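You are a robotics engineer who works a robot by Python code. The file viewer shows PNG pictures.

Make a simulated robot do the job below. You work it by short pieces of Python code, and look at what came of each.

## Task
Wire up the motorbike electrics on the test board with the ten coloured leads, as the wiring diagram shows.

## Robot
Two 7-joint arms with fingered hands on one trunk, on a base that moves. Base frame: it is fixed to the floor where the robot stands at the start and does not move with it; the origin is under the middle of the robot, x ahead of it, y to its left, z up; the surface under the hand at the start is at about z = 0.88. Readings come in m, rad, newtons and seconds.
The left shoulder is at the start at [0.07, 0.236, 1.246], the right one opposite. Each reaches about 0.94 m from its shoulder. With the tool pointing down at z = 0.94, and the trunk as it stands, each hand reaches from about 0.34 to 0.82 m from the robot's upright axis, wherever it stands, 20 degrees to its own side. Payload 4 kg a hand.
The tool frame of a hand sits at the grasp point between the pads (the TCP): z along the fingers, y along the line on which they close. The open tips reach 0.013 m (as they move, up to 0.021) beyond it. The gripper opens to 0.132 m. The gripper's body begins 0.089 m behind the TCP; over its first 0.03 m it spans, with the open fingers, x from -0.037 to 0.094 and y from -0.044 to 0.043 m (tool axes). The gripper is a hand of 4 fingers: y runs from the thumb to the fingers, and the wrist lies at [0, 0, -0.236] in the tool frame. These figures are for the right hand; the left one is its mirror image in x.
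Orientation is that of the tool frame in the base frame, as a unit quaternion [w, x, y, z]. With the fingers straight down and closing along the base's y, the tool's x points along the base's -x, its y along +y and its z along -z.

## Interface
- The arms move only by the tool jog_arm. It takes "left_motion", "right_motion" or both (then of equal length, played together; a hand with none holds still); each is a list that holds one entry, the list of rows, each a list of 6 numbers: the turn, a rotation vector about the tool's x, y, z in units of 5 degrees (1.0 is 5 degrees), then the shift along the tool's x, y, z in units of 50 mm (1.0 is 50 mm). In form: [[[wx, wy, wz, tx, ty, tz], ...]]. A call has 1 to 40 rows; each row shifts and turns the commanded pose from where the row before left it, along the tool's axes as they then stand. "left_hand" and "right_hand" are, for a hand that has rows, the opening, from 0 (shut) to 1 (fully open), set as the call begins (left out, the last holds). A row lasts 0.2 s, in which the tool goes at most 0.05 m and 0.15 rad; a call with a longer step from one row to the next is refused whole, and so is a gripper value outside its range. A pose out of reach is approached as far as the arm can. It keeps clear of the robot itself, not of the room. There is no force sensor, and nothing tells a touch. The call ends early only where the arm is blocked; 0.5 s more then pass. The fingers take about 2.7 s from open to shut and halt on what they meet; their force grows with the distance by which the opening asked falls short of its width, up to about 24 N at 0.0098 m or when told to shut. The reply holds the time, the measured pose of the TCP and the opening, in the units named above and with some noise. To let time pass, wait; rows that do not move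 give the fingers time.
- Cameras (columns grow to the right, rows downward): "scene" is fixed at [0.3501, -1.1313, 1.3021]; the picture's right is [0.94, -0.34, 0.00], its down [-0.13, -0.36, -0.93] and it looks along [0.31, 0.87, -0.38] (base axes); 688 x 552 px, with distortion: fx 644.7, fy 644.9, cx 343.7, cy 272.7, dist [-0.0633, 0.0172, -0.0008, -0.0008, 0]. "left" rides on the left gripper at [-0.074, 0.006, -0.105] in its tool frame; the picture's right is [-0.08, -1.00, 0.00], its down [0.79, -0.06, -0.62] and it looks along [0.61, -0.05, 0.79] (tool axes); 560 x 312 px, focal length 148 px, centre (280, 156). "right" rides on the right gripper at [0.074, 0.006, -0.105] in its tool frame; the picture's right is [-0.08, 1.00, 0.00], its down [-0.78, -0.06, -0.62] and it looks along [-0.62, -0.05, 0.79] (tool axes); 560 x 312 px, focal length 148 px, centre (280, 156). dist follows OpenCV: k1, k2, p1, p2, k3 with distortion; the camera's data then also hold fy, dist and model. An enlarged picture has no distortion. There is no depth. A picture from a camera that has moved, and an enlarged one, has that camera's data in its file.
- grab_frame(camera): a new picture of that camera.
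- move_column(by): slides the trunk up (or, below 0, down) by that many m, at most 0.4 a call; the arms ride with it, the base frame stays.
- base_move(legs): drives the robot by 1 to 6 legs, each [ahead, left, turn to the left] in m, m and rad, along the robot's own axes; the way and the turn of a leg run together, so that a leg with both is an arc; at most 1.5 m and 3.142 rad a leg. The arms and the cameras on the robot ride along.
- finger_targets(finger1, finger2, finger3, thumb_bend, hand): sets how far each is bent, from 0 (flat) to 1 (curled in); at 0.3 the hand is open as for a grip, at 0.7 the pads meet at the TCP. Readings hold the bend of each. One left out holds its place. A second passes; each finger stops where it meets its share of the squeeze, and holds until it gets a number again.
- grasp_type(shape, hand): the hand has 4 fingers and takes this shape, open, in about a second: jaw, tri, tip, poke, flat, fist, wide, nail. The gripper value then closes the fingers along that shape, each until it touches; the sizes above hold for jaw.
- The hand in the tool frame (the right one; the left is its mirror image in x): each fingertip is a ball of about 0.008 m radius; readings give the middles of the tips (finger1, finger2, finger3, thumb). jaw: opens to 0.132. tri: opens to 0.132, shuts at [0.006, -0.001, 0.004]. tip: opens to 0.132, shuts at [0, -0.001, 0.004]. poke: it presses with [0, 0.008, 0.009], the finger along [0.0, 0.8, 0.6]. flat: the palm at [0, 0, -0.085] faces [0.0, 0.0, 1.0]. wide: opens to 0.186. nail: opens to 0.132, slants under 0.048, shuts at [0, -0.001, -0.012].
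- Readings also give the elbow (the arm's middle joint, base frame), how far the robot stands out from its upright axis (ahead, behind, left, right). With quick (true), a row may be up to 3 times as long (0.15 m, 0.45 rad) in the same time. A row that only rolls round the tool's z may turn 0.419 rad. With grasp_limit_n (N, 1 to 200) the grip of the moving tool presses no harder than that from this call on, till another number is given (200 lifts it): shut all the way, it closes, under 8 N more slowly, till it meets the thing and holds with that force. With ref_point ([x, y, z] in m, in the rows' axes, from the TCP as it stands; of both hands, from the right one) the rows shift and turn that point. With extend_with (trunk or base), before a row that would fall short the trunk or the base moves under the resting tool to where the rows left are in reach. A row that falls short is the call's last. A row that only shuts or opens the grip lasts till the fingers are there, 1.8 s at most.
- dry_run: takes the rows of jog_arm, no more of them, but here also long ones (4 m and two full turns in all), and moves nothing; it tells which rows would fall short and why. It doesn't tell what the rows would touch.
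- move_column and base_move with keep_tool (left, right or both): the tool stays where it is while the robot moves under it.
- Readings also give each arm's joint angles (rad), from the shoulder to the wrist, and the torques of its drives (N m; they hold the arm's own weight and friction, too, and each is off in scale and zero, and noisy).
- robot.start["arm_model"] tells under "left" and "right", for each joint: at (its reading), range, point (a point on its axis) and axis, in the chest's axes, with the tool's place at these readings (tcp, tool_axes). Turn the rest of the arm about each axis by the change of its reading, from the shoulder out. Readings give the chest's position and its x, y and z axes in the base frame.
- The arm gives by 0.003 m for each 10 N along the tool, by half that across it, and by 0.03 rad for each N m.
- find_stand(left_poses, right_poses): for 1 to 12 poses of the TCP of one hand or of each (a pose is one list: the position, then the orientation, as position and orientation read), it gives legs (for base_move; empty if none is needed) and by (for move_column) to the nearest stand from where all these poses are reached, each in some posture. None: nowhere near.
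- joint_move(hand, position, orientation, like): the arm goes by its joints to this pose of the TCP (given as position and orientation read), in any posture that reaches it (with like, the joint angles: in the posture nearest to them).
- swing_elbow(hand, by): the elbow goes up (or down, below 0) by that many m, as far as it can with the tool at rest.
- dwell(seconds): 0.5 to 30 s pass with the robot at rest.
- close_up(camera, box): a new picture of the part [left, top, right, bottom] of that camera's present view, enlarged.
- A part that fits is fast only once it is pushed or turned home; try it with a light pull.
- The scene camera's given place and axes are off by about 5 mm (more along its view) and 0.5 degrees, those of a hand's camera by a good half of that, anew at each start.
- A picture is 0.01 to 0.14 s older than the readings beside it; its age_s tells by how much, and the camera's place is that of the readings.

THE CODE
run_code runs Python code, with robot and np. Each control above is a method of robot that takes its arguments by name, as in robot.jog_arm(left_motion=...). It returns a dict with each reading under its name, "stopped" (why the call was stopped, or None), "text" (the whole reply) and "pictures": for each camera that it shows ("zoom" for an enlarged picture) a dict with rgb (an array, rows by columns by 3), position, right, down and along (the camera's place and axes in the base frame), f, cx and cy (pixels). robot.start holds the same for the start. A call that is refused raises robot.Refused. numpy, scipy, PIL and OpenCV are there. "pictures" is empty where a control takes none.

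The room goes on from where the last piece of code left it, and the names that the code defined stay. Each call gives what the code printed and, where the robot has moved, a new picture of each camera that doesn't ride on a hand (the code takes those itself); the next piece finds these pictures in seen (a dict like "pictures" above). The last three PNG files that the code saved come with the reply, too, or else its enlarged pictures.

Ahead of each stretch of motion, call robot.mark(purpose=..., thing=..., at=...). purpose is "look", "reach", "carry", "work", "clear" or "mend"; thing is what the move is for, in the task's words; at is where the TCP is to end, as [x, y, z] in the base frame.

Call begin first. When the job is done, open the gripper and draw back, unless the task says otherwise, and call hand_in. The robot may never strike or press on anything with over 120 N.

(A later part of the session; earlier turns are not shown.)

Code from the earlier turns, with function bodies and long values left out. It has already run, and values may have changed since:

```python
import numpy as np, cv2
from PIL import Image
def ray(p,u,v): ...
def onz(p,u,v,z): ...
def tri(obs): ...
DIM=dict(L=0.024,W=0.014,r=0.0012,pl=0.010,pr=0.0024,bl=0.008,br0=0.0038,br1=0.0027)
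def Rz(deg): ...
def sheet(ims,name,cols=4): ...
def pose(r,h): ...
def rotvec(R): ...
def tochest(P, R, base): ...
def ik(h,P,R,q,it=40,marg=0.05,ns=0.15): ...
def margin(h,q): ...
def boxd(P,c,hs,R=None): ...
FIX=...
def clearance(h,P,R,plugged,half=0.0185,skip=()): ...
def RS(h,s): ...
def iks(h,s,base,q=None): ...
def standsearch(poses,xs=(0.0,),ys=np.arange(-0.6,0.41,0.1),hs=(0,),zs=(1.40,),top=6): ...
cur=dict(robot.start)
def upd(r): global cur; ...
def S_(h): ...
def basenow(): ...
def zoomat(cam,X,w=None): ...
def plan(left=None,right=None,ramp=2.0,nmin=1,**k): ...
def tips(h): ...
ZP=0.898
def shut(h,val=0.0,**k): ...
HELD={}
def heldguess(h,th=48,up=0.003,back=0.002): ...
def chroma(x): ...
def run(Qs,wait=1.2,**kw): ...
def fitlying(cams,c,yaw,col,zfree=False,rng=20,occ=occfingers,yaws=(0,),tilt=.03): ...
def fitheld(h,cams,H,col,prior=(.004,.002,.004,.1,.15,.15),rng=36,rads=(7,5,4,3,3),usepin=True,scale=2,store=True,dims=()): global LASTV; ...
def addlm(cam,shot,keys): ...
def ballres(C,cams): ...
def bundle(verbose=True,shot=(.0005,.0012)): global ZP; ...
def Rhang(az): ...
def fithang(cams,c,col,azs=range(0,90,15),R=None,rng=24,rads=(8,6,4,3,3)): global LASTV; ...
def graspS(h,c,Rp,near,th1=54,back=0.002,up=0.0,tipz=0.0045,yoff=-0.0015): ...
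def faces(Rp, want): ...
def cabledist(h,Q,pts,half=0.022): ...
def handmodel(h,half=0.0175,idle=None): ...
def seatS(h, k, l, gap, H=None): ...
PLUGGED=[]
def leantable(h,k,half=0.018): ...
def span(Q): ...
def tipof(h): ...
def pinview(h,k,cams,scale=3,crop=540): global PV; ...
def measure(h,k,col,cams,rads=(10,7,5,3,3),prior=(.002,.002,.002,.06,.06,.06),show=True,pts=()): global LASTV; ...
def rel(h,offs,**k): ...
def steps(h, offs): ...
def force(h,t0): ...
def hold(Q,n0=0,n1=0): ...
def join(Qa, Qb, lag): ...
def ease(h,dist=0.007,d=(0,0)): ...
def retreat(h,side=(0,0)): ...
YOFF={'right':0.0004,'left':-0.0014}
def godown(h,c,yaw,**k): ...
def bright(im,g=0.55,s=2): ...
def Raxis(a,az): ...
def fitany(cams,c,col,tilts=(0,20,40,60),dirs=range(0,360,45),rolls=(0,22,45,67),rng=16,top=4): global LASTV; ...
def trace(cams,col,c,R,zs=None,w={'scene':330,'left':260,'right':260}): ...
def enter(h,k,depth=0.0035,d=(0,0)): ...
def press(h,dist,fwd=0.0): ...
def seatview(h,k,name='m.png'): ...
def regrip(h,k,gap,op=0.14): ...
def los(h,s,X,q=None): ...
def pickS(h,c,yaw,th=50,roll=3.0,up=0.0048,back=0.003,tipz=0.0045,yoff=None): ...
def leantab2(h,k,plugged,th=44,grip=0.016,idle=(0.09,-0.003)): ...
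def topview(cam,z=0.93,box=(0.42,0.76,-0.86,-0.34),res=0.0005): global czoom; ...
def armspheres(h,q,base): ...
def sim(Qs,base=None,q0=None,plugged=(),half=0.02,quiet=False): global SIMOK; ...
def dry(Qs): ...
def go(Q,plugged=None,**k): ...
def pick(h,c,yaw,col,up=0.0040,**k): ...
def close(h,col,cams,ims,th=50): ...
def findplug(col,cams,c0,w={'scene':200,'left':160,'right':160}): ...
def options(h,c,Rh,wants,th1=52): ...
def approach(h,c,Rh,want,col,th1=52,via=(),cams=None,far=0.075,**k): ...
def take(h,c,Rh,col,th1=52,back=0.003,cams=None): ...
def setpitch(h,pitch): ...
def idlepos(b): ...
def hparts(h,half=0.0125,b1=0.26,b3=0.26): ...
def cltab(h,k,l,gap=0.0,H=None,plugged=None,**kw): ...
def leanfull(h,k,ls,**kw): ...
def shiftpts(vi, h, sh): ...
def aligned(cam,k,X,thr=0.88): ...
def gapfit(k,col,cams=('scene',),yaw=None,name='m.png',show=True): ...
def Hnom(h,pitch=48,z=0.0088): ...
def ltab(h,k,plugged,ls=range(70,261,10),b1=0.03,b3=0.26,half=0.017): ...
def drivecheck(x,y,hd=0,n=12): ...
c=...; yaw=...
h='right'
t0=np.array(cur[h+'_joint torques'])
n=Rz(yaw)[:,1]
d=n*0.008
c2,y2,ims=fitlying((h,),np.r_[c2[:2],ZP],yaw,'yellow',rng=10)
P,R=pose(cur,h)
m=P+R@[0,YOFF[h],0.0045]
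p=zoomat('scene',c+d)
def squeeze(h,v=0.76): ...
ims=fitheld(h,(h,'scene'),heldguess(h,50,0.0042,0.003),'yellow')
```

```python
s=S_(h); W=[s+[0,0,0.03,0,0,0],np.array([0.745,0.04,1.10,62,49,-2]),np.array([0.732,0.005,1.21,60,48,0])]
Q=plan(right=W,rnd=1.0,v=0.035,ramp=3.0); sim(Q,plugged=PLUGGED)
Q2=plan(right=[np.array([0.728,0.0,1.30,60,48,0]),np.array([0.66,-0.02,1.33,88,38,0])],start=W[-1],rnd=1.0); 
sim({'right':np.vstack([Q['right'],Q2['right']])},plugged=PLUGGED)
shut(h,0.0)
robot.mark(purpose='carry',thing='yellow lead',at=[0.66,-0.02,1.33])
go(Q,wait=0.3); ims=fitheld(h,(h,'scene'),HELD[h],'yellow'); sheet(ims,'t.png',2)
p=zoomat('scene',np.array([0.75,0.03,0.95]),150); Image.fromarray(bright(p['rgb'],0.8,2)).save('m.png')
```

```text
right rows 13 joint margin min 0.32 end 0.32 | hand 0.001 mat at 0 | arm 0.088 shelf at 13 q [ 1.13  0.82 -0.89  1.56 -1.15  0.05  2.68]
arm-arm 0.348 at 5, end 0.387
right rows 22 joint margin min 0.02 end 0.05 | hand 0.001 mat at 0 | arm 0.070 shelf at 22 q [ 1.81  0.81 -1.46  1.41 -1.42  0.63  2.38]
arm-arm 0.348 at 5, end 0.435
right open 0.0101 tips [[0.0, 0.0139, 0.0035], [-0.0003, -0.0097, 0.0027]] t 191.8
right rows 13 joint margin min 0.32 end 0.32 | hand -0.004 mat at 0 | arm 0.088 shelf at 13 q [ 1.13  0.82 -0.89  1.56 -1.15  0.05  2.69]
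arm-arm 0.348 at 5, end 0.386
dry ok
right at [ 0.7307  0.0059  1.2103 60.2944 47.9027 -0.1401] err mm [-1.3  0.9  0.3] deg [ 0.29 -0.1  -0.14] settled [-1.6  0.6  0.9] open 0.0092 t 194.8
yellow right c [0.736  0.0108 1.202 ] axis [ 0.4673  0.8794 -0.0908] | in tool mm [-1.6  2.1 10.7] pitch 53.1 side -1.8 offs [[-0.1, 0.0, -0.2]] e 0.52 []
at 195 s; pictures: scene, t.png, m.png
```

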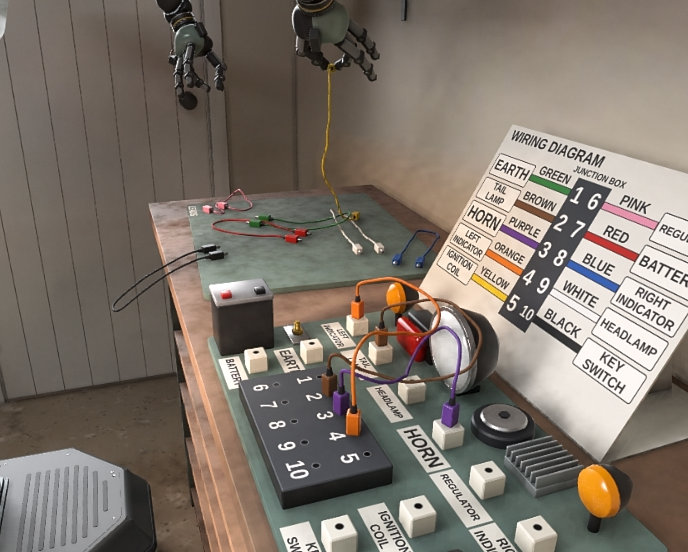

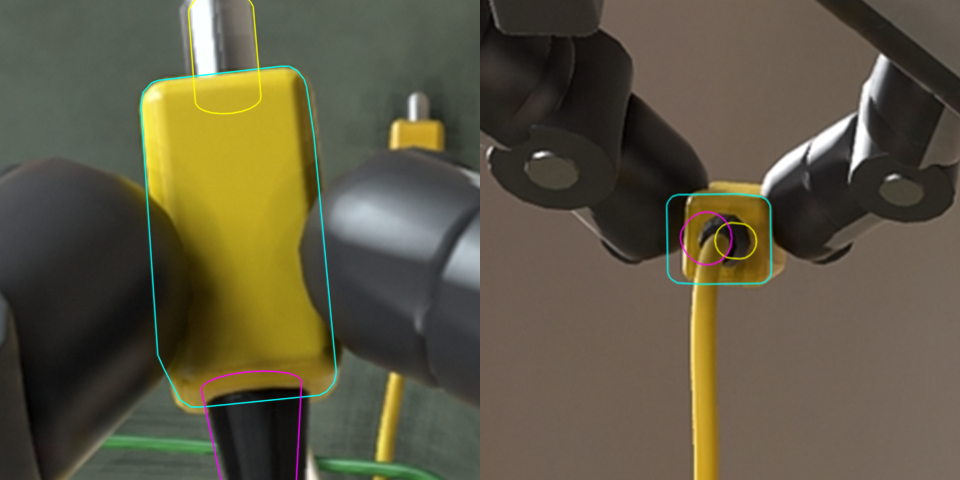

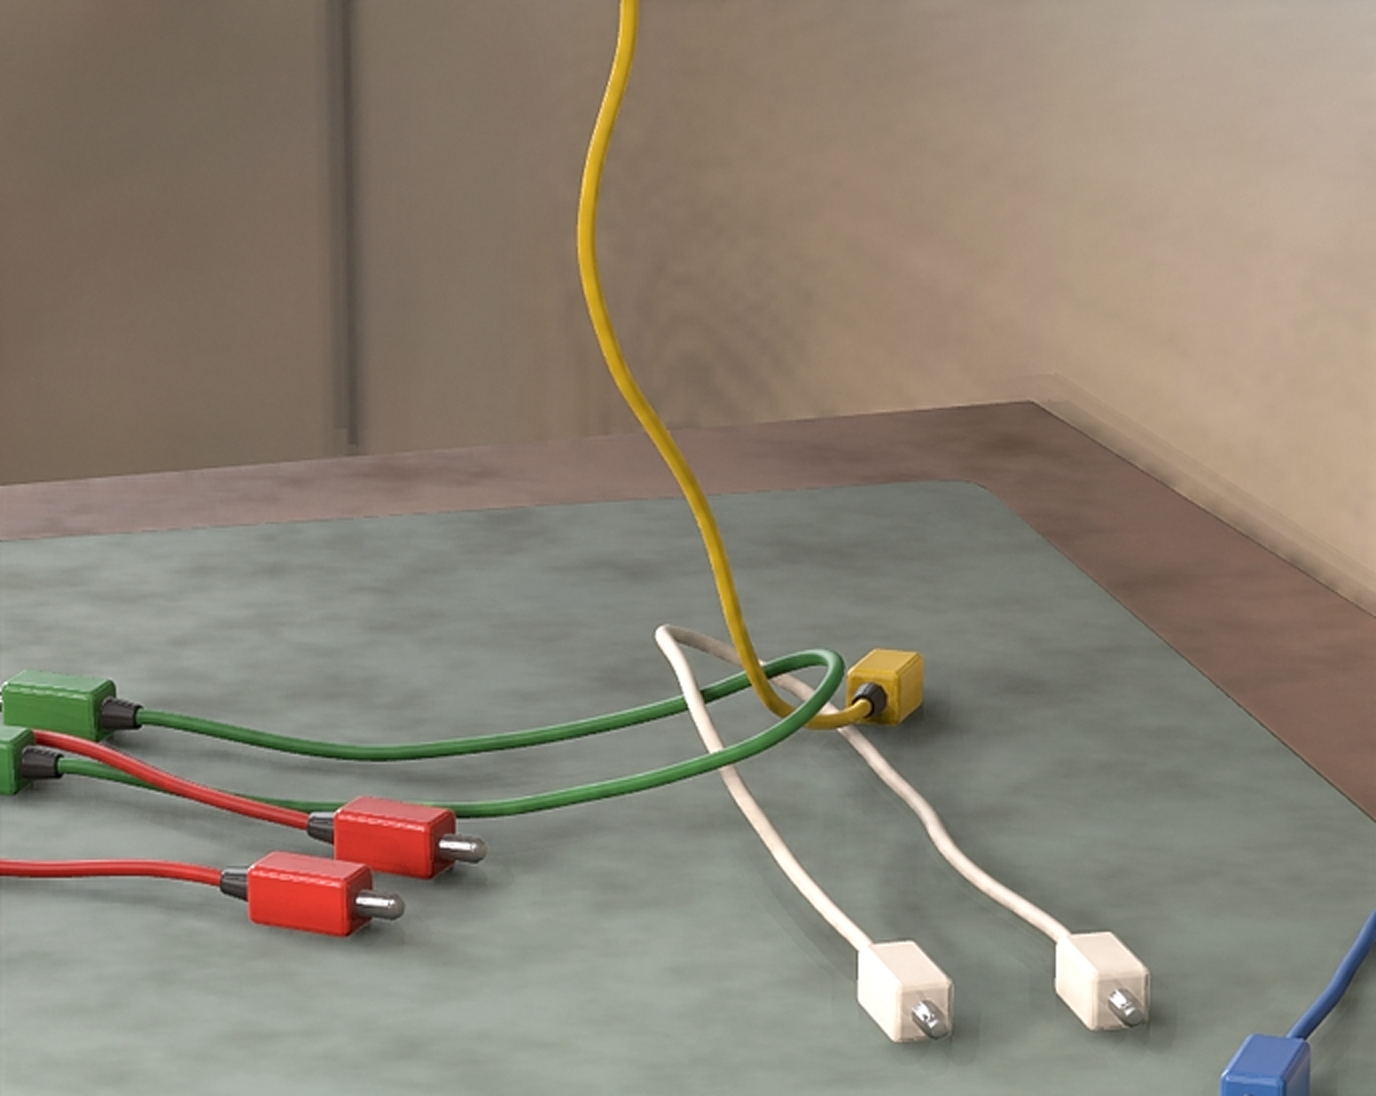

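```python
for E in([0.67,0.02,1.33,88,38,0],[0.67,0.02,1.33,88,50,0],[0.67,0.02,1.33,70,55,0],[0.67,0.02,1.33,100,45,0],[0.67,0.02,1.32,95,55,0],[0.66,0.04,1.32,60,60,0]):
    Q=plan(right=[np.array(E)],v=0.025); print(E); sim(Q,plugged=PLUGGED); e=np.array(E,float); e[:2]+=[-0.03,-0.57]
for E in([0.60,-0.16,1.283,95,38,0],[0.60,-0.16,1.283,95,50,0],[0.60,-0.16,1.283,80,50,0],[0.60,-0.16,1.283,105,50,0]):
    print(E,iks('right',np.array(E),(0.03,-0.42,0,1.43)))
```

```text
[0.67, 0.02, 1.33, 88, 38, 0]
right rows 8 joint margin min 0.09 end 0.10 | hand 0.050 shelf at 8 | arm 0.060 shelf at 8 q [ 1.8   0.73 -1.46  1.4  -1.37  0.6   2.45]
arm-arm 0.385 at 0, end 0.403
[0.67, 0.02, 1.33, 88, 50, 0]
right rows 8 joint margin min 0.19 end 0.19 | hand 0.052 shelf at 8 | arm 0.061 shelf at 8 q [ 1.63  0.82 -1.29  1.43 -1.27  0.65  2.44]
arm-arm 0.385 at 0, end 0.402
[0.67, 0.02, 1.33, 70, 55, 0]
right rows 8 joint margin min 0.18 end 0.18 | hand 0.062 shelf at 8 | arm 0.089 shelf at 0 q [ 1.35  0.97 -0.98  1.75 -1.1   0.35  2.82]
arm-arm 0.384 at 2, end 0.397
[0.67, 0.02, 1.33, 100, 45, 0]
right rows 8 joint margin min 0.07 end 0.10 | hand 0.030 shelf at 8 | arm 0.026 shelf at 8 q [ 1.85  0.65 -1.63  1.2  -1.37  0.88  2.13]
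arm-arm 0.385 at 0, end 0.406
[0.67, 0.02, 1.32, 95, 55, 0]
right rows 8 joint margin min 0.19 end 0.20 | hand 0.043 shelf at 8 | arm 0.038 shelf at 8 q [ 1.64  0.78 -1.38  1.31 -1.27  0.82  2.25]
arm-arm 0.385 at 0, end 0.400
[0.66, 0.04, 1.32, 60, 60, 0]
right rows 8 joint margin min 0.01 end 0.01 | hand 0.068 shelf at 2 | arm 0.089 shelf at 0 q [ 1.09  1.   -0.77  1.97 -1.    0.09  2.99]
arm-arm 0.369 at 6, end 0.369
[0.6, -0.16, 1.283, 95, 38, 0] (np.float64(0.2296583847446838), array([ 1.7034, -0.1718, -1.4097,  0.8748, -1.187 ,  0.3691,  2.6541]))
[0.6, -0.16, 1.283, 95, 50, 0] (np.float64(0.3620529153278904), array([ 1.5159, -0.0348, -1.2302,  1.0557, -1.104 ,  0.2575,  2.6128]))
[0.6, -0.16, 1.283, 80, 50, 0] (np.float64(0.23810171930293733), array([ 1.2943, -0.0492, -0.92  ,  1.2649, -1.228 , -0.2545,  2.763 ]))
[0.6, -0.16, 1.283, 105, 50, 0] (np.float64(0.2710754211309007), array([ 1.6304, -0.1304, -1.4081,  0.8109, -1.1027,  0.5837,  2.4353]))
at 195 s; pictures: none, as the robot has not moved
```

```python
b=basenow()
for X in([0.62,-0.12],[0.60,-0.10],[0.63,-0.08]):
    c=np.array(X+[0.913])
    print(X,[ (w,round(float(iks('left',graspS('left',c,Rhang(w),w,th1=52,yoff=YOFF['left'],back=0.003),b)[0]),2)) for w in range(-300,-170,15)])
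    print('  right',[(ps,ta,round(float(iks('right',np.r_[X,1.285,ps,ta,0],b)[0]),2)) for ps,ta in((70,50),(90,38),(90,50),(110,30),(110,45),(130,30),(150,30))])
sl=seatS('left','5',113,0,Hnom('left')); sr=seatS('right','COIL',115,0,Hnom('right'))
o=standsearch([('left',sl),('right',sr),('left',sl+[0,0.05,0.15,0,0,0]),('right',sr+[0.03,-0.03,0.15,-20,0,0])],xs=(0.0,0.04,0.08),ys=(-0.58,-0.5,-0.42),zs=(1.43,),top=9)
```

```text
[0.62, -0.12] [(-300, -1.0), (-285, -1.0), (-270, 0.05), (-255, 0.2), (-240, 0.24), (-225, 0.22), (-210, 0.16), (-195, 0.05), (-180, -1.0)]
  right [(70, 50, 0.38), (90, 38, 0.19), (90, 50, 0.25), (110, 30, 0.15), (110, 45, 0.2), (130, 30, -1.0), (150, 30, -1.0)]
[0.6, -0.1] [(-300, -1.0), (-285, 0.05), (-270, 0.21), (-255, 0.31), (-240, 0.34), (-225, 0.31), (-210, 0.25), (-195, 0.15), (-180, -1.0)]
  right [(70, 50, 0.31), (90, 38, 0.2), (90, 50, 0.26), (110, 30, 0.16), (110, 45, 0.21), (130, 30, 0.11), (150, 30, -1.0)]
[0.63, -0.08] [(-300, -1.0), (-285, -1.0), (-270, 0.17), (-255, 0.31), (-240, 0.36), (-225, 0.34), (-210, 0.27), (-195, 0.18), (-180, 0.05)]
  right [(70, 50, 0.31), (90, 38, 0.23), (90, 50, 0.29), (110, 30, 0.19), (110, 45, 0.26), (130, 30, 0.09), (150, 30, -1.0)]
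(0.52, 0.0, -0.5, 0, 1.43, [0.61, 0.83, 0.52, 0.68])
(0.52, 0.0, -0.58, 0, 1.43, [0.81, 0.85, 0.52, 0.59])
(0.51, 0.04, -0.5, 0, 1.43, [0.65, 0.89, 0.51, 0.55])
(0.47, 0.08, -0.42, 0, 1.43, [0.47, 0.9, 0.51, 0.56])
(0.47, 0.04, -0.58, 0, 1.43, [0.86, 0.8, 0.52, 0.47])
(0.43, 0.04, -0.42, 0, 1.43, [0.43, 0.88, 0.52, 0.69])
(0.42, 0.08, -0.5, 0, 1.43, [0.69, 0.76, 0.51, 0.42])
(0.38, 0.0, -0.42, 0, 1.43, [0.38, 0.8, 0.53, 0.76])
(0.34, 0.08, -0.58, 0, 1.43, [0.77, 0.7, 0.41, 0.34])
at 195 s; pictures: none, as the robot has not moved
```

```python
Q=plan(right=[np.array([0.69,0.015,1.28,70,50,0]),np.array([0.672,0.0,1.335,78,52,0])],v=0.018,rnd=1.0,ramp=2.0)
go(Q,wait=0.5)
p=zoomat('scene',np.array([0.72,0.03,0.95]),150); Image.fromarray(bright(p['rgb'],0.8,2)).save('m.png')
```

```text
right rows 10 joint margin min 0.22 end 0.25 | hand 0.053 shelf at 10 | arm 0.088 shelf at 2 q [ 1.5   0.93 -1.12  1.58 -1.22  0.52  2.62]
arm-arm 0.384 at 3, end 0.419
dry ok
right at [ 0.6738 -0.0012  1.3363 77.5133 52.0672  0.5341] err mm [ 1.8 -1.2  1.3] deg [-0.49  0.07  0.53] settled [0.  0.3 0.2] open 0.0092 t 197.5
at 198 s; pictures: scene, m.png
```

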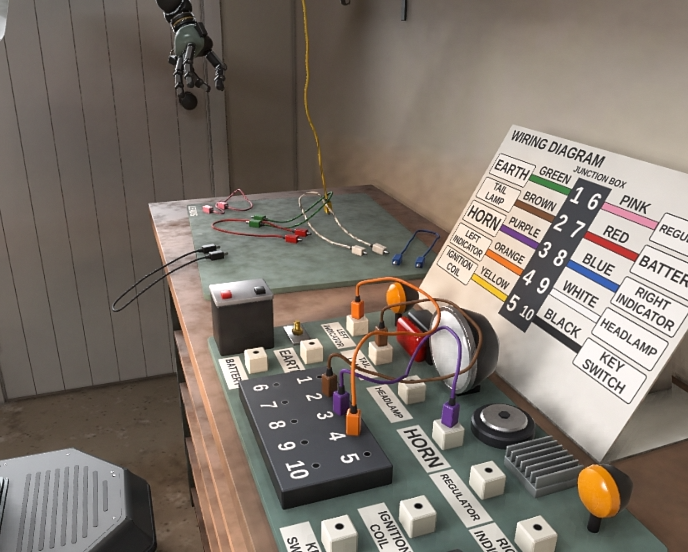

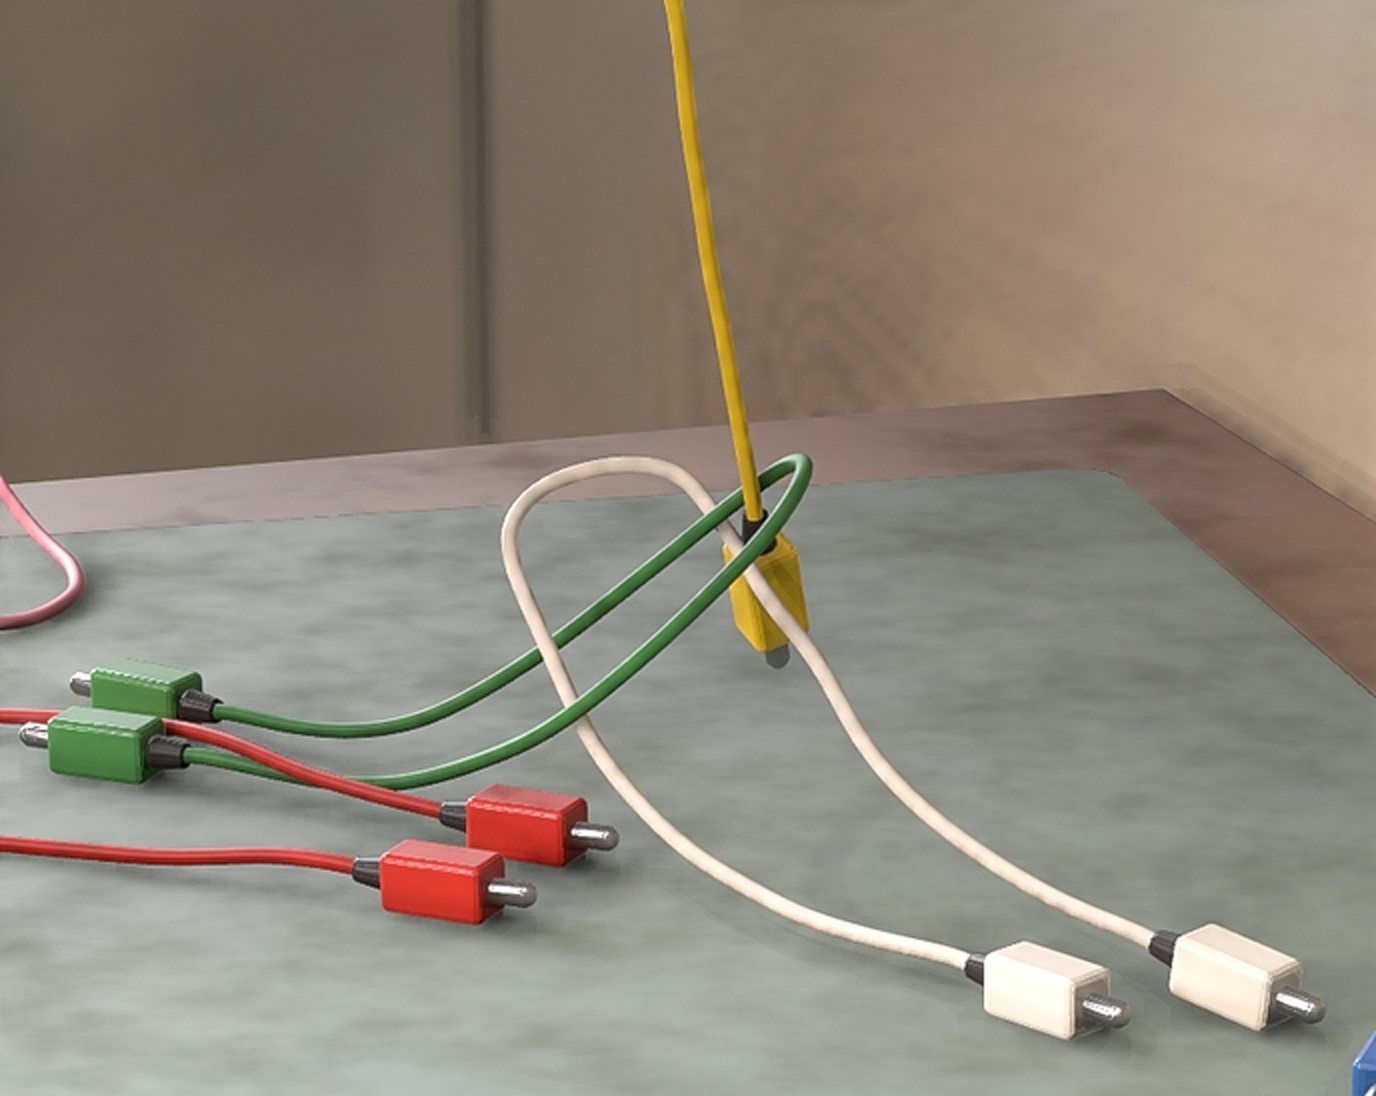

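```python
p=zoomat('scene',np.array([0.72,0.03,0.95]),150); uvs=(765/2,590/2); o,d=ray(p,*uvs)
for y in(0.0,0.03,0.06): print(o+d*(y-o[1])/d[1])
X=o+d*(0.03-o[1])/d[1]
a=zoomat('right',X); b=zoomat('left',X); c_=zoomat('scene',X,50)
Image.fromarray(np.vstack([bright(a['rgb'],0.8,2),bright(b['rgb'],0.8,2)])).save('t.png'); Image.fromarray(bright(c_['rgb'],0.8,1)).save('m.png')
```

```text
[0.7274 0.     0.9486]
[0.7374 0.03   0.9393]
[0.7474 0.06   0.93  ]
at 200 s; pictures: t.png, m.png
```

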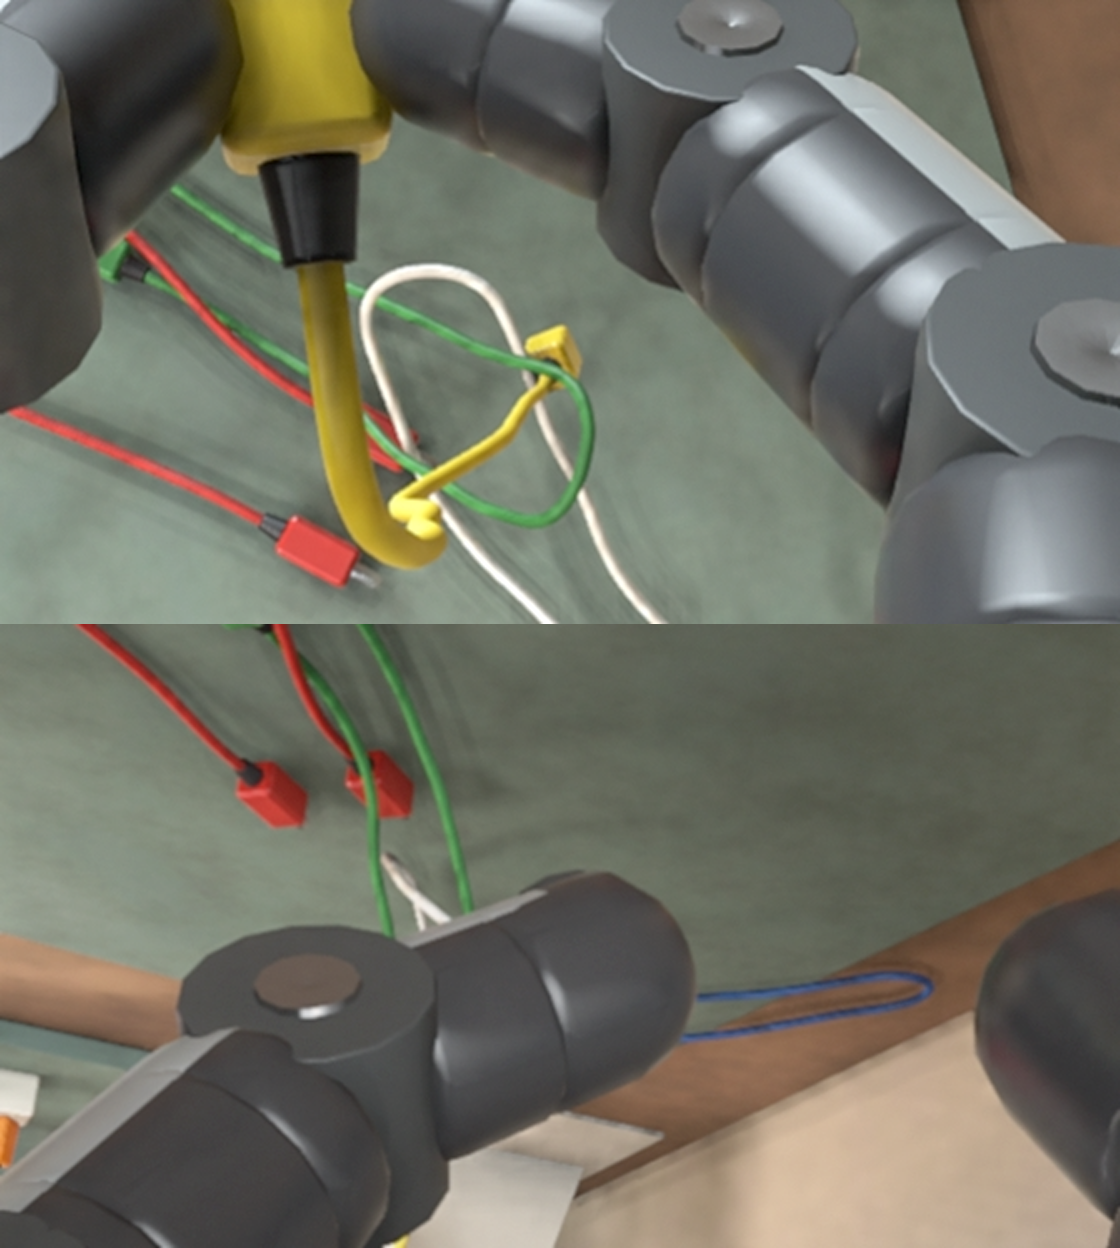

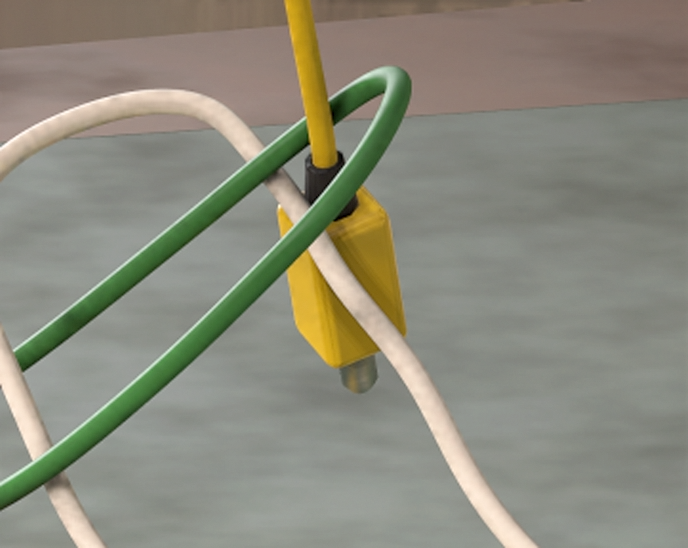

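```python
pa=zoomat('right',X); ps=zoomat('scene',X,50)
PY=tri([(pa,548/2,368/2),(ps,325,185)]); print('boot',PY)
print('white loop tip',tri([(pa,430/2,272/2),(ps,170,100)])[0],'green tip',tri([(pa,585/2,440/2),(ps,395,75)])[0])
h='right'; b=basenow(); q0=np.array(cur['right_joint angles']); R0=RS(h,S_(h)); out=[]
rng=np.random.default_rng(0); HM=handmodel(h,0.014)
for i in range(700):
    s=np.array([0.80,0.03,1.325,rng.uniform(30,130),rng.uniform(40,88),rng.uniform(-70,50)]); R=RS(h,s)
    W=HM[:,:3]@R.T+s[:3]; cl=(boxd(W,*FIX['shelf'])-HM[:,3]).min()
    if cl<0.025: continue
    q,e=ik(h,*tochest(s[:3],R,b),q0,it=30,marg=0.01,ns=0.2)
    if e>1e-3 or margin(h,q)<0.1: continue
    A=armspheres(h,q,b); ca=(boxd(A[:,:3],*FIX['shelf'])-A[:,3]).min()
    if ca>0.03: out.append((round(float(np.degrees(np.linalg.norm(rotvec(R0.T@R))))),s.round(1)[3:],round(cl,3),round(ca,3),round(margin(h,q),2),q.round(2)))
out.sort(key=lambda t:t[0])
for o in out[:8]: print(o)
```

```text
boot (array([0.7282, 0.013 , 0.9579]), [np.float64(0.0006360073132514869), np.float64(0.0006360073132514409)])
white loop tip [0.7092 0.0453 0.9634] green tip [ 0.7301 -0.0104  0.9796]
(38, array([119.7,  68. , -65.2]), np.float64(0.025), np.float64(0.059), np.float64(0.53), array([ 1.12,  0.9 , -1.04,  1.6 , -0.41,  0.22,  2.48]))
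(43, array([ 86.6,  71. , -46. ]), np.float64(0.028), np.float64(0.079), np.float64(0.3), array([ 1.12,  0.92, -1.04,  1.78, -0.42, -0.18,  2.7 ]))
(44, array([102.6,  67. , -61.6]), np.float64(0.026), np.float64(0.083), np.float64(0.43), array([ 1.1 ,  0.93, -1.06,  1.79, -0.34, -0.16,  2.57]))
(45, array([ 90.2,  77.9, -47.5]), np.float64(0.028), np.float64(0.082), np.float64(0.29), array([ 1.03,  0.92, -0.99,  1.75, -0.32, -0.08,  2.71]))
(46, array([ 72.4,  72.6, -35.8]), np.float64(0.028), np.float64(0.084), np.float64(0.21), array([ 1.12,  0.91, -1.03,  1.82, -0.44, -0.28,  2.8 ]))
(47, array([ 97.2,  76.5, -56.8]), np.float64(0.033), np.float64(0.088), np.float64(0.33), array([ 1.03,  0.92, -1.01,  1.78, -0.28, -0.13,  2.67]))
(48, array([ 89.4,  74.7, -52.3]), np.float64(0.033), np.float64(0.091), np.float64(0.31), array([ 1.05,  0.92, -1.02,  1.82, -0.3 , -0.24,  2.69]))
(49, array([ 80.6,  79.1, -44. ]), np.float64(0.033), np.float64(0.093), np.float64(0.26), array([ 1.01,  0.91, -1.  ,  1.82, -0.27, -0.24,  2.74]))
at 202 s; pictures: 1430_zoom.png, 1432_zoom.png
```

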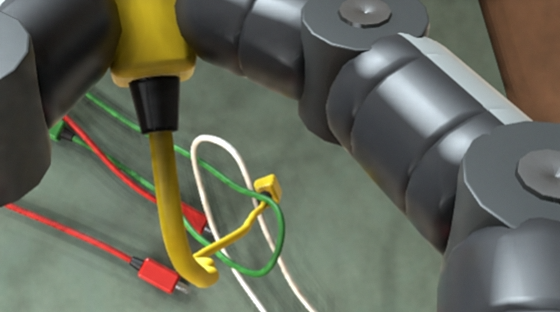

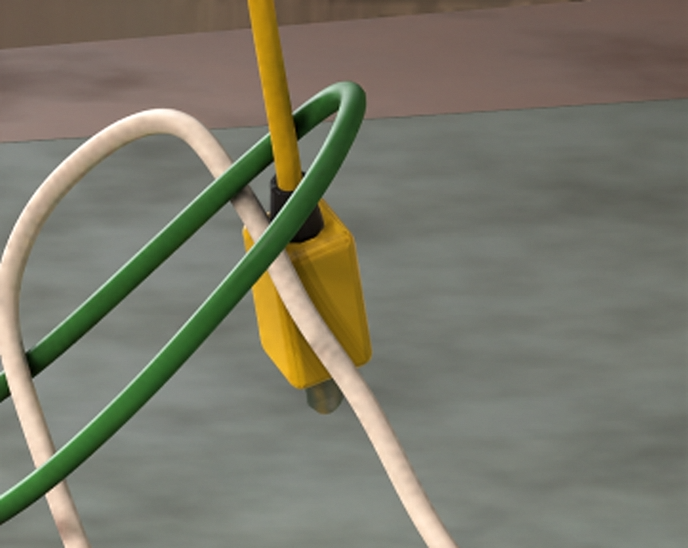

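```python
E=np.array([0.79,0.015,1.318,100,69,-58.]); M=np.array([0.715,0.005,1.326,92,63,-38.])
Q=plan(right=[M,E],v=0.022,rnd=1.0,ramp=2.0); sim(Q,plugged=PLUGGED)
cl=[clearance(h,s[:3],RS(h,s),[],0.014)[0] for s in Q['right']]; print(np.round(cl,3))
if min(cl)>0.027:
    robot.mark(purpose='mend',thing='yellow lead caught on the white and green leads',at=[0.79,0.015,1.318])
    go(Q,wait=0.8)
X=np.array([0.74,0.01,0.95]); a=zoomat('right',X); c_=zoomat('scene',X,110)
Image.fromarray(bright(a['rgb'],0.8,2)).save('t.png'); Image.fromarray(bright(c_['rgb'],0.8,2)).save('m.png')
```

```text
right rows 9 joint margin min 0.28 end 0.43 | hand 0.035 shelf at 6 | arm 0.088 shelf at 0 q [ 1.01  0.95 -0.95  1.8  -0.38 -0.12  2.58]
arm-arm 0.413 at 5, end 0.425
[0.051 0.05  0.047 0.043 0.04  0.037 0.035 0.036 0.039 0.04 ]
right rows 9 joint margin min 0.28 end 0.43 | hand 0.035 shelf at 6 | arm 0.088 shelf at 0 q [ 1.01  0.95 -0.95  1.8  -0.38 -0.12  2.58]
arm-arm 0.413 at 5, end 0.425
dry ok
right at [  0.7924   0.0143   1.3167 100.4873  69.0266 -58.2642] err mm [ 2.4 -0.7 -1.3] deg [ 0.49  0.03 -0.26] settled [ 0.8 -0.1 -0.8] open 0.0089 t 203.7
at 205 s; pictures: scene, t.png, m.png
```

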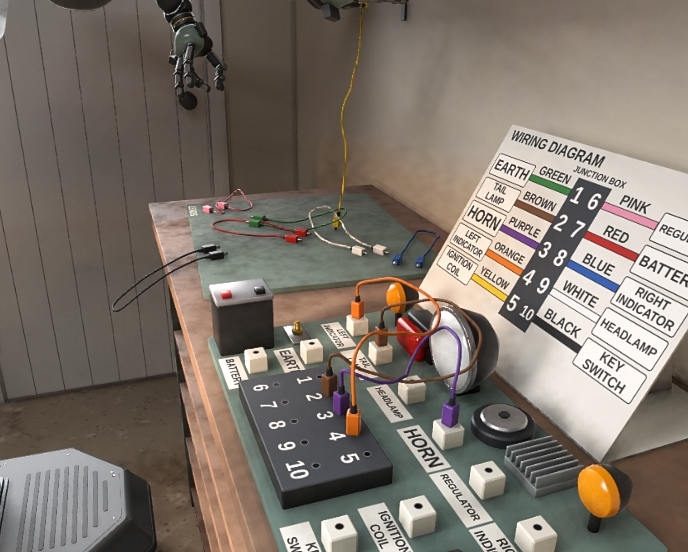

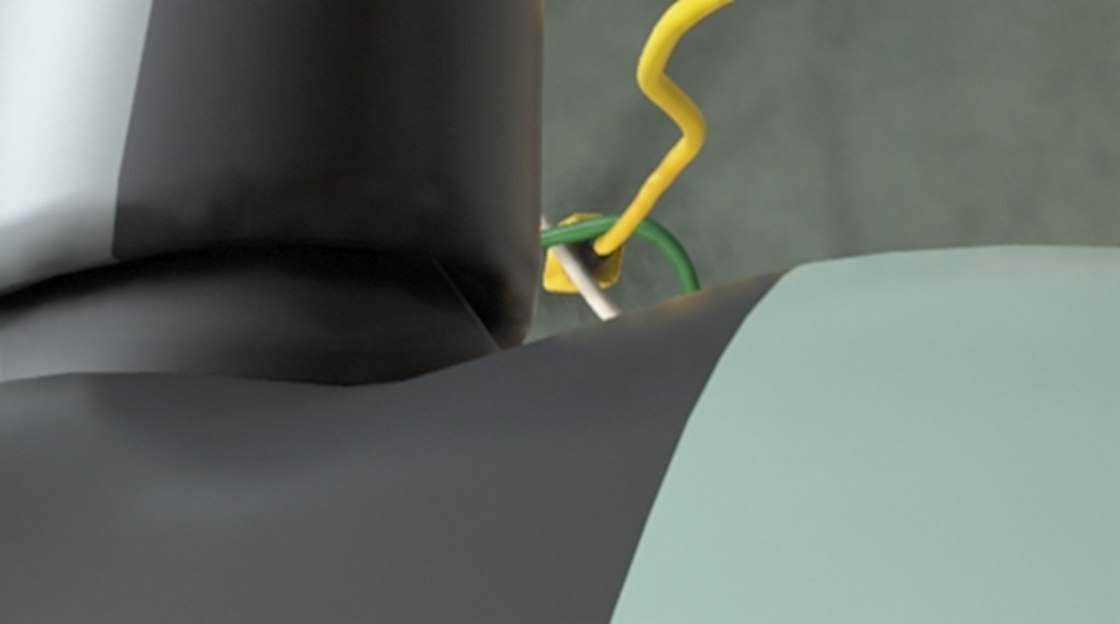

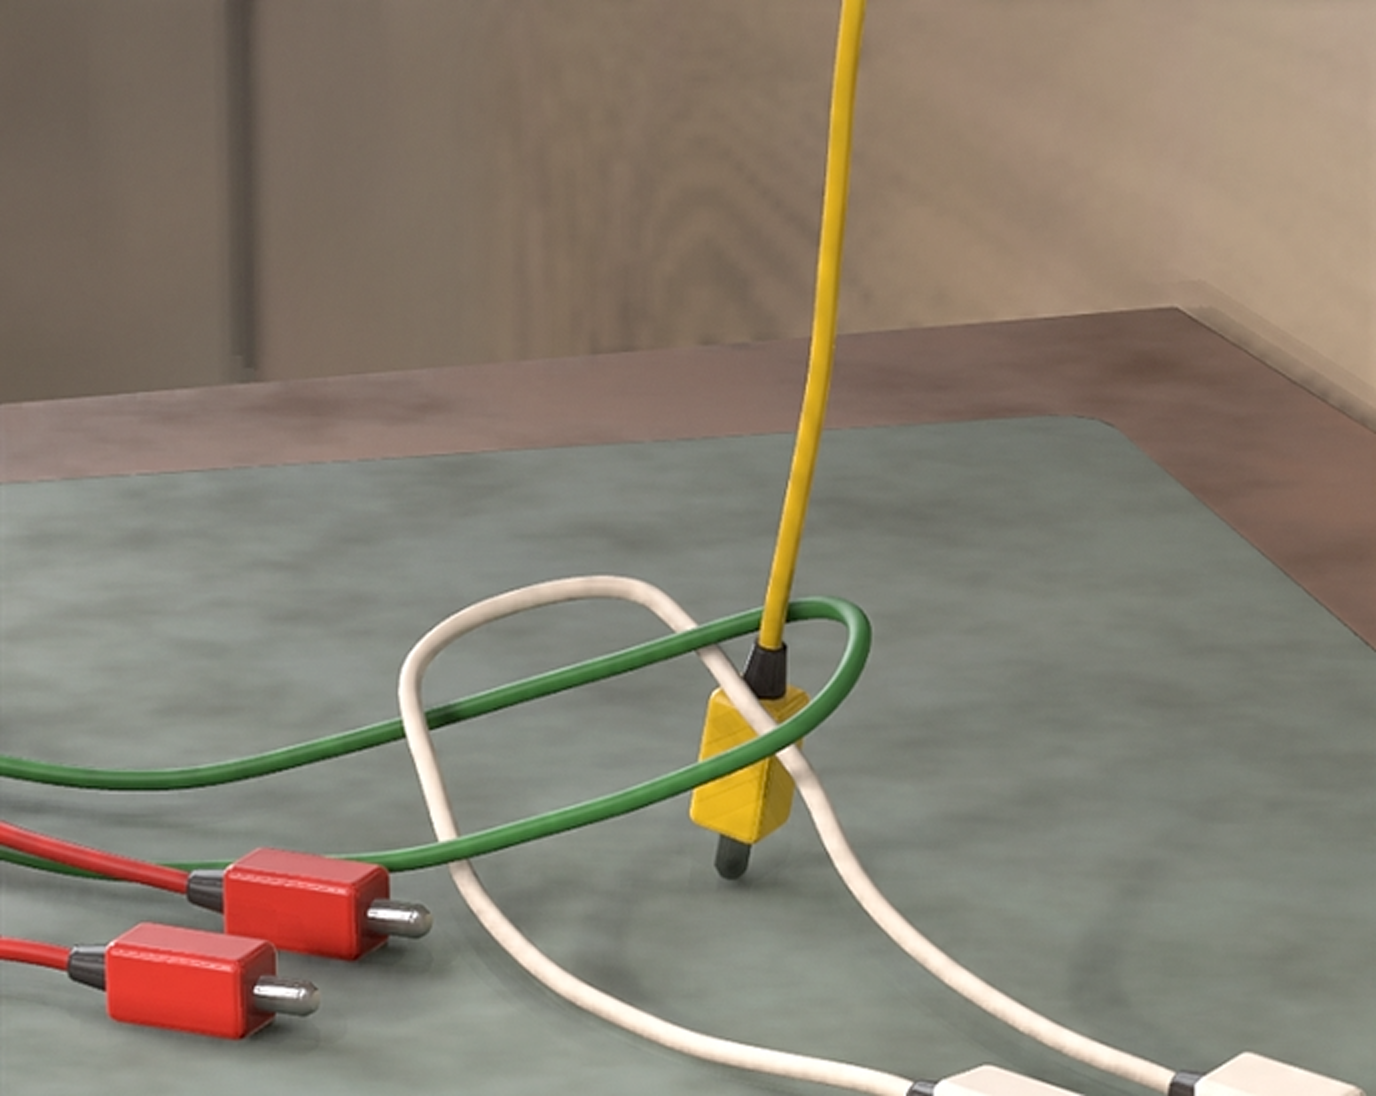

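```python
ps=zoomat('scene',X,110); pin=onz(ps,730/2,878/2,0.891); print('pin on mat',pin)
for nm,uv in(('boot',(765,680)),('white N',(665,600)),('white tip',(590,585)),('white W',(410,680))):
    o,d=ray(ps,uv[0]/2,uv[1]/2); print(nm,[(o+d*(y-o[1])/d[1]).round(3).tolist() for y in(0.01,0.03,0.05,0.07)])
h='left'; b=basenow(); print(cur['left_bend'])
for psi in(-290,-270,-250,-230):
    s=np.array([0.76,0.05,0.925,psi,-35,0]); m,q=iks(h,s,b); R=RS(h,s); print(psi,round(m,2),'f1',(s[:3]+R@[-0.023,0.103,-0.012]).round(3),'cam',(s[:3]+R@[-0.074,0.006,-0.105]).round(3))
```

```text
pin on mat [0.7514 0.022  0.891 ]
boot [[0.753, 0.01, 0.927], [0.76, 0.03, 0.921], [0.767, 0.05, 0.914], [0.774, 0.07, 0.908]]
white N [[0.736, 0.01, 0.942], [0.743, 0.03, 0.936], [0.75, 0.05, 0.929], [0.757, 0.07, 0.923]]
white tip [[0.724, 0.01, 0.946], [0.73, 0.03, 0.939], [0.737, 0.05, 0.933], [0.744, 0.07, 0.927]]
white W [[0.695, 0.01, 0.933], [0.701, 0.03, 0.927], [0.707, 0.05, 0.92], [0.713, 0.07, 0.914]]
[0.27, 0.64, 0.27, 0.64]
-290 -1 f1 [0.672 0.109 0.922] cam [0.796 0.166 0.969]
-270 -1 f1 [0.657 0.076 0.922] cam [0.754 0.171 0.969]
-250 0.27 f1 [0.654 0.039 0.922] cam [0.713 0.162 0.969]
-230 0.42 f1 [0.665 0.003 0.922] cam [0.678 0.139 0.969]
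at 205 s; pictures: 1443_zoom.png
```

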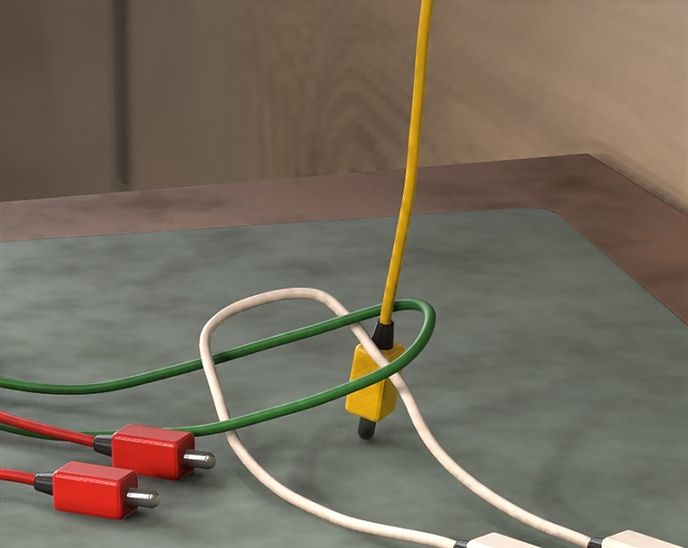

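```python
h='left'; E=np.array([0.735,0.068,0.972,-246,-35,0.])
Q=plan(left=[np.array([0.69,0.16,1.04,-244,-35,0]),E],rnd=1.0,v=0.04,ramp=2.5)
robot.mark(purpose='mend',thing='white lead caught on the yellow plug',at=[0.744,0.044,0.935])
go(Q,wait=0.5,left_hand=0.2)
X=np.array([0.742,0.035,0.928]); pl=zoomat('left',X,170); ps=zoomat('scene',X,70)
Image.fromarray(bright(pl['rgb'],0.8,2)).save('t.png'); Image.fromarray(bright(ps['rgb'],0.8,2)).save('m.png')
```

```text
left rows 14 joint margin min 0.50 end 0.56 | hand 0.057 mat at 14 | arm 0.142 shelf at 10 q [ 1.27  0.16 -1.72  0.99 -0.67  0.06 -0.35]
arm-arm 0.161 at 14, end 0.161
dry ok
left at [   0.7345    0.0666    0.973  -246.1366  -35.0236    0.1359] err mm [-0.5 -1.4  1. ] deg [-0.14 -0.02  0.14] settled [ 1.2 -0.1 -0.5] open 0.0265 t 208.9
at 209 s; pictures: scene, t.png, m.png
```

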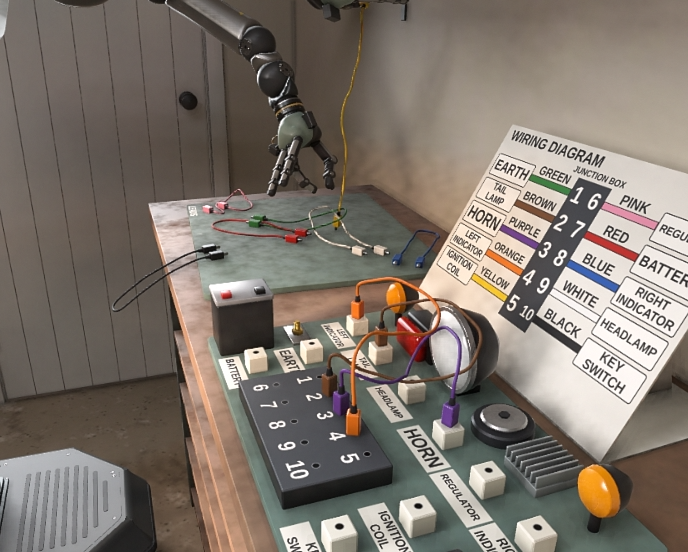

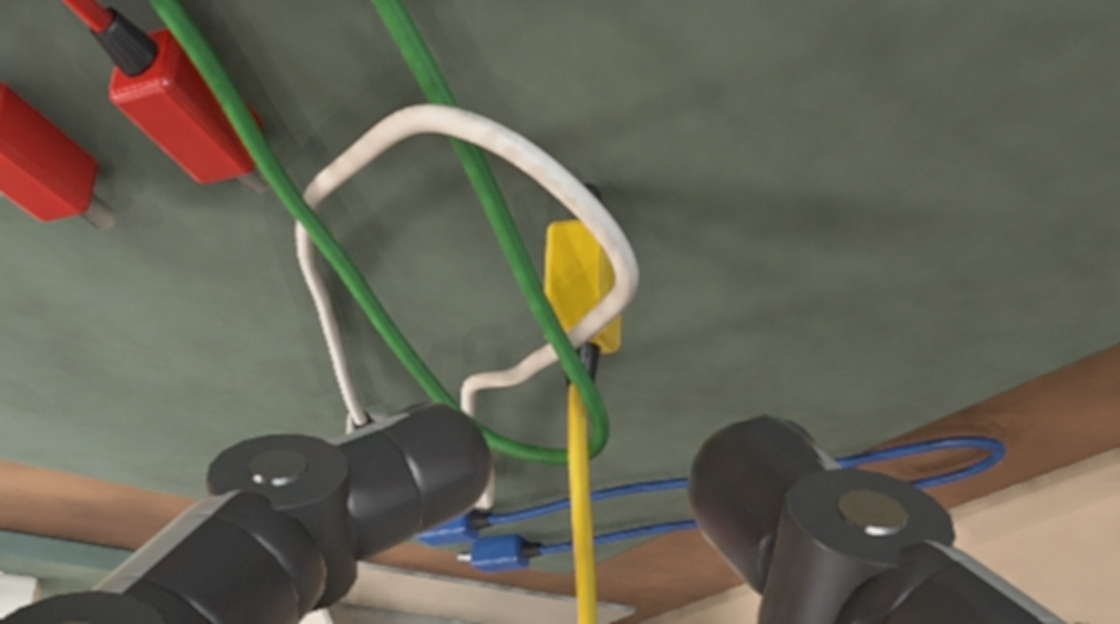

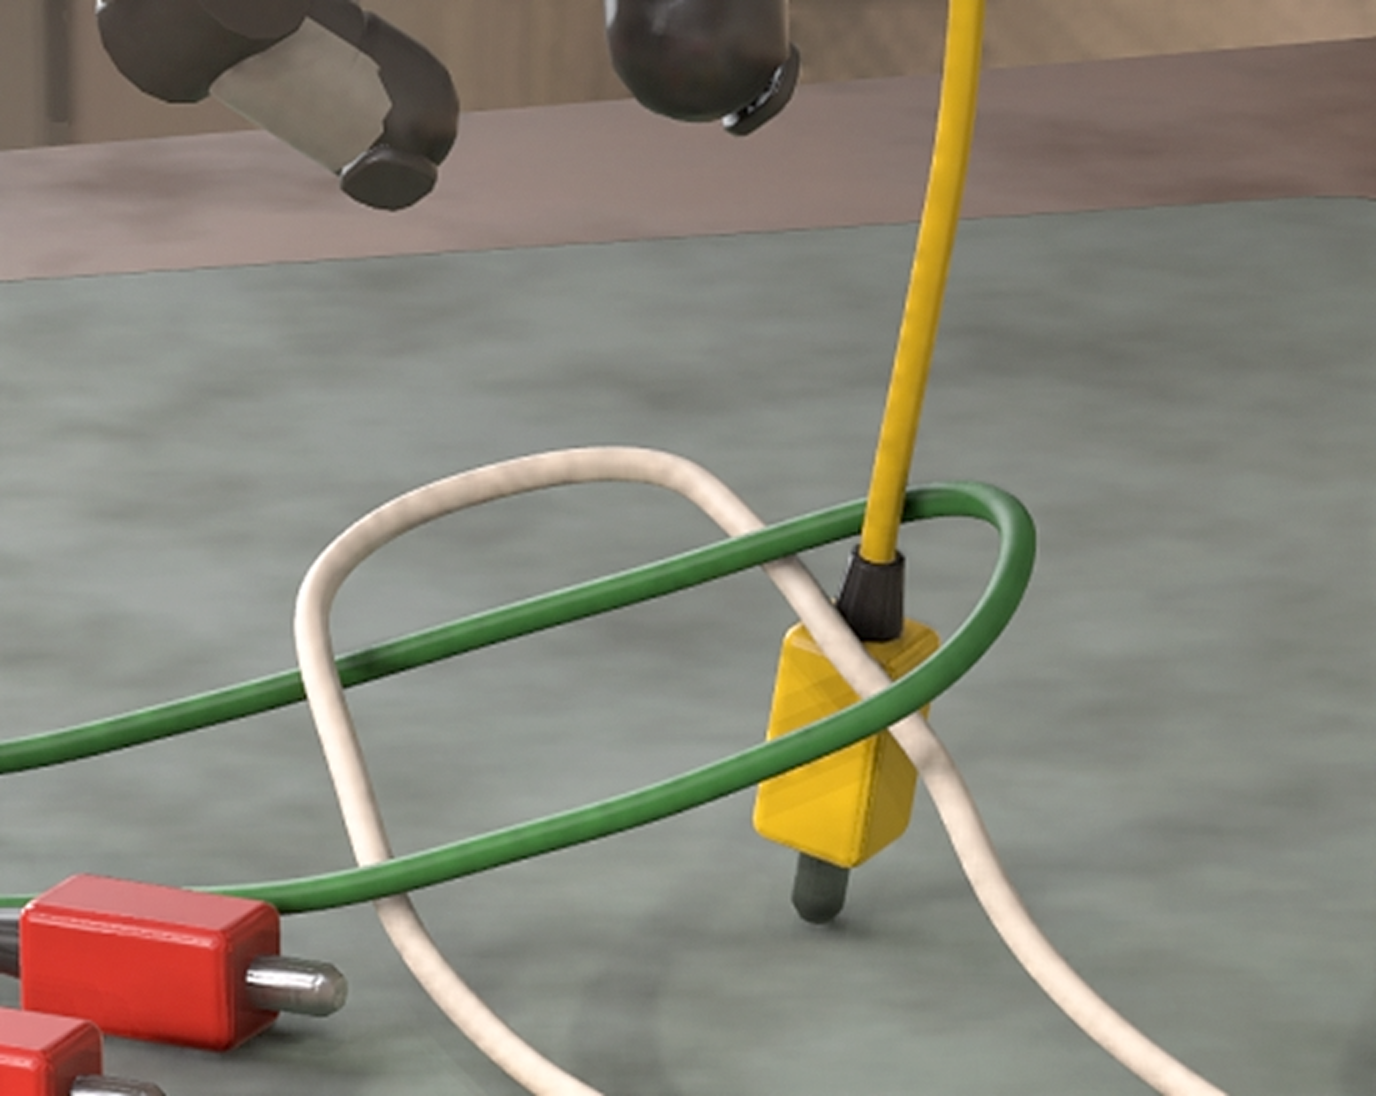

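```python
def curvetri(pa,A,pb,B,sa=2,sb=2):
    # for each point of polyline A the best match on polyline B
    B=np.array(B,float); t=np.linspace(0,len(B)-1,200); Bd=np.c_[np.interp(t,range(len(B)),B[:,0]),np.interp(t,range(len(B)),B[:,1])]
    out=[]
    for a in A:
        r=[tri([(pa,a[0]/sa,a[1]/sa),(pb,u/sb,v/sb)]) for u,v in Bd]; e=np.array([x[1][0] for x in r])
        idx=[i for i in range(len(e)) if e[i]<0.001 and e[i]<=e[max(i-1,0)] and e[i]<=e[min(i+1,len(e)-1)]]
        print(a,[(r[i][0].round(4).tolist(),Bd[i].round().tolist()) for i in idx])
WS=[(310,620),(350,530),(450,485),(600,460),(680,470),(750,535),(820,615),(880,695),(935,765),(990,880)]
curvetri(pl,[(430,118),(520,150),(590,210),(625,265),(610,305),(575,340),(520,375)],ps,WS)
print('boot',tri([(pl,588/2,358/2),(ps,872/2,610/2)]))
```

```text
(430, 118) [([0.7094, 0.0578, 0.9181], [315.0, 608.0])]
(520, 150) [([0.7205, 0.0662, 0.9251], [395.0, 510.0])]
(590, 210) [([0.733, 0.0637, 0.9286], [516.0, 474.0])]
(625, 265) [([0.7429, 0.057, 0.9307], [628.0, 463.0]), ([0.7668, 0.0125, 0.8971], [990.0, 880.0])]
(610, 305) [([0.7453, 0.0478, 0.9323], [678.0, 470.0]), ([0.7577, 0.0237, 0.9157], [870.0, 681.0])]
(575, 340) [([0.7469, 0.0314, 0.9304], [745.0, 530.0]), ([0.7485, 0.028, 0.9283], [770.0, 558.0])]
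(520, 375) [([0.7379, 0.0283, 0.9386], [671.0, 469.0]), ([0.7521, -0.0074, 0.9188], [920.0, 746.0])]
boot (array([0.756 , 0.0182, 0.9252]), [np.float64(0.00015629605803910585), np.float64(0.00015629605803902147)])
at 209 s; pictures: none, as the robot has not moved
```

```python
h='left'; g=np.array([0,0,0,-246,-35,0.]); g[:3]=np.array([0.7445,0.052,0.9315])-RS(h,g)@[0,YOFF[h],0.0045]
go(plan(left=[g],v=0.02,ramp=1.5),wait=0.3)
shut(h,0.0)
go(plan(left=[g+[-0.022,0.002,0.002,0,0,0],g+[-0.038,0.006,-0.006,0,0,0]],v=0.012,ramp=1.5),wait=0.8)
X=np.array([0.735,0.03,0.92]); pl=zoomat('left',X,170); ps=zoomat('scene',X,90)
Image.fromarray(bright(pl['rgb'],0.8,2)).save('t.png'); Image.fromarray(bright(ps['rgb'],0.8,2)).save('m.png')
```

```text
left rows 4 joint margin min 0.45 end 0.45 | hand 0.032 mat at 4 | arm 0.151 mat at 4 q [ 1.25  0.05 -1.88  0.82 -0.54  0.18 -0.29]
arm-arm 0.160 at 0, end 0.163
dry ok
left at [   0.7432    0.0561    0.9337 -245.9643  -34.8989   -0.3787] err mm [ 0.3  2.  -1.5] deg [ 0.04  0.1  -0.38] settled [ 0.5  1.1 -1.5] open 0.0265 t 210.3
left open 0.0 tips [[0.0004, 0.0102, 0.0064], [-0.0003, -0.008, 0.0056]] t 212.3
left rows 5 joint margin min 0.44 end 0.57 | hand 0.026 mat at 5 | arm 0.145 mat at 5 q [ 1.23  0.16 -1.83  1.05 -0.54  0.03 -0.28]
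arm-arm 0.164 at 0, end 0.189
dry ok
left at [   0.7052    0.0598    0.9281 -245.7117  -35.2499    0.0704] err mm [ 0.3 -0.3 -1.1] deg [ 0.29 -0.25  0.07] settled [ 1.6  0.7 -1.2] open 0.0 t 213.8
at 214 s; pictures: scene, t.png, m.png
```

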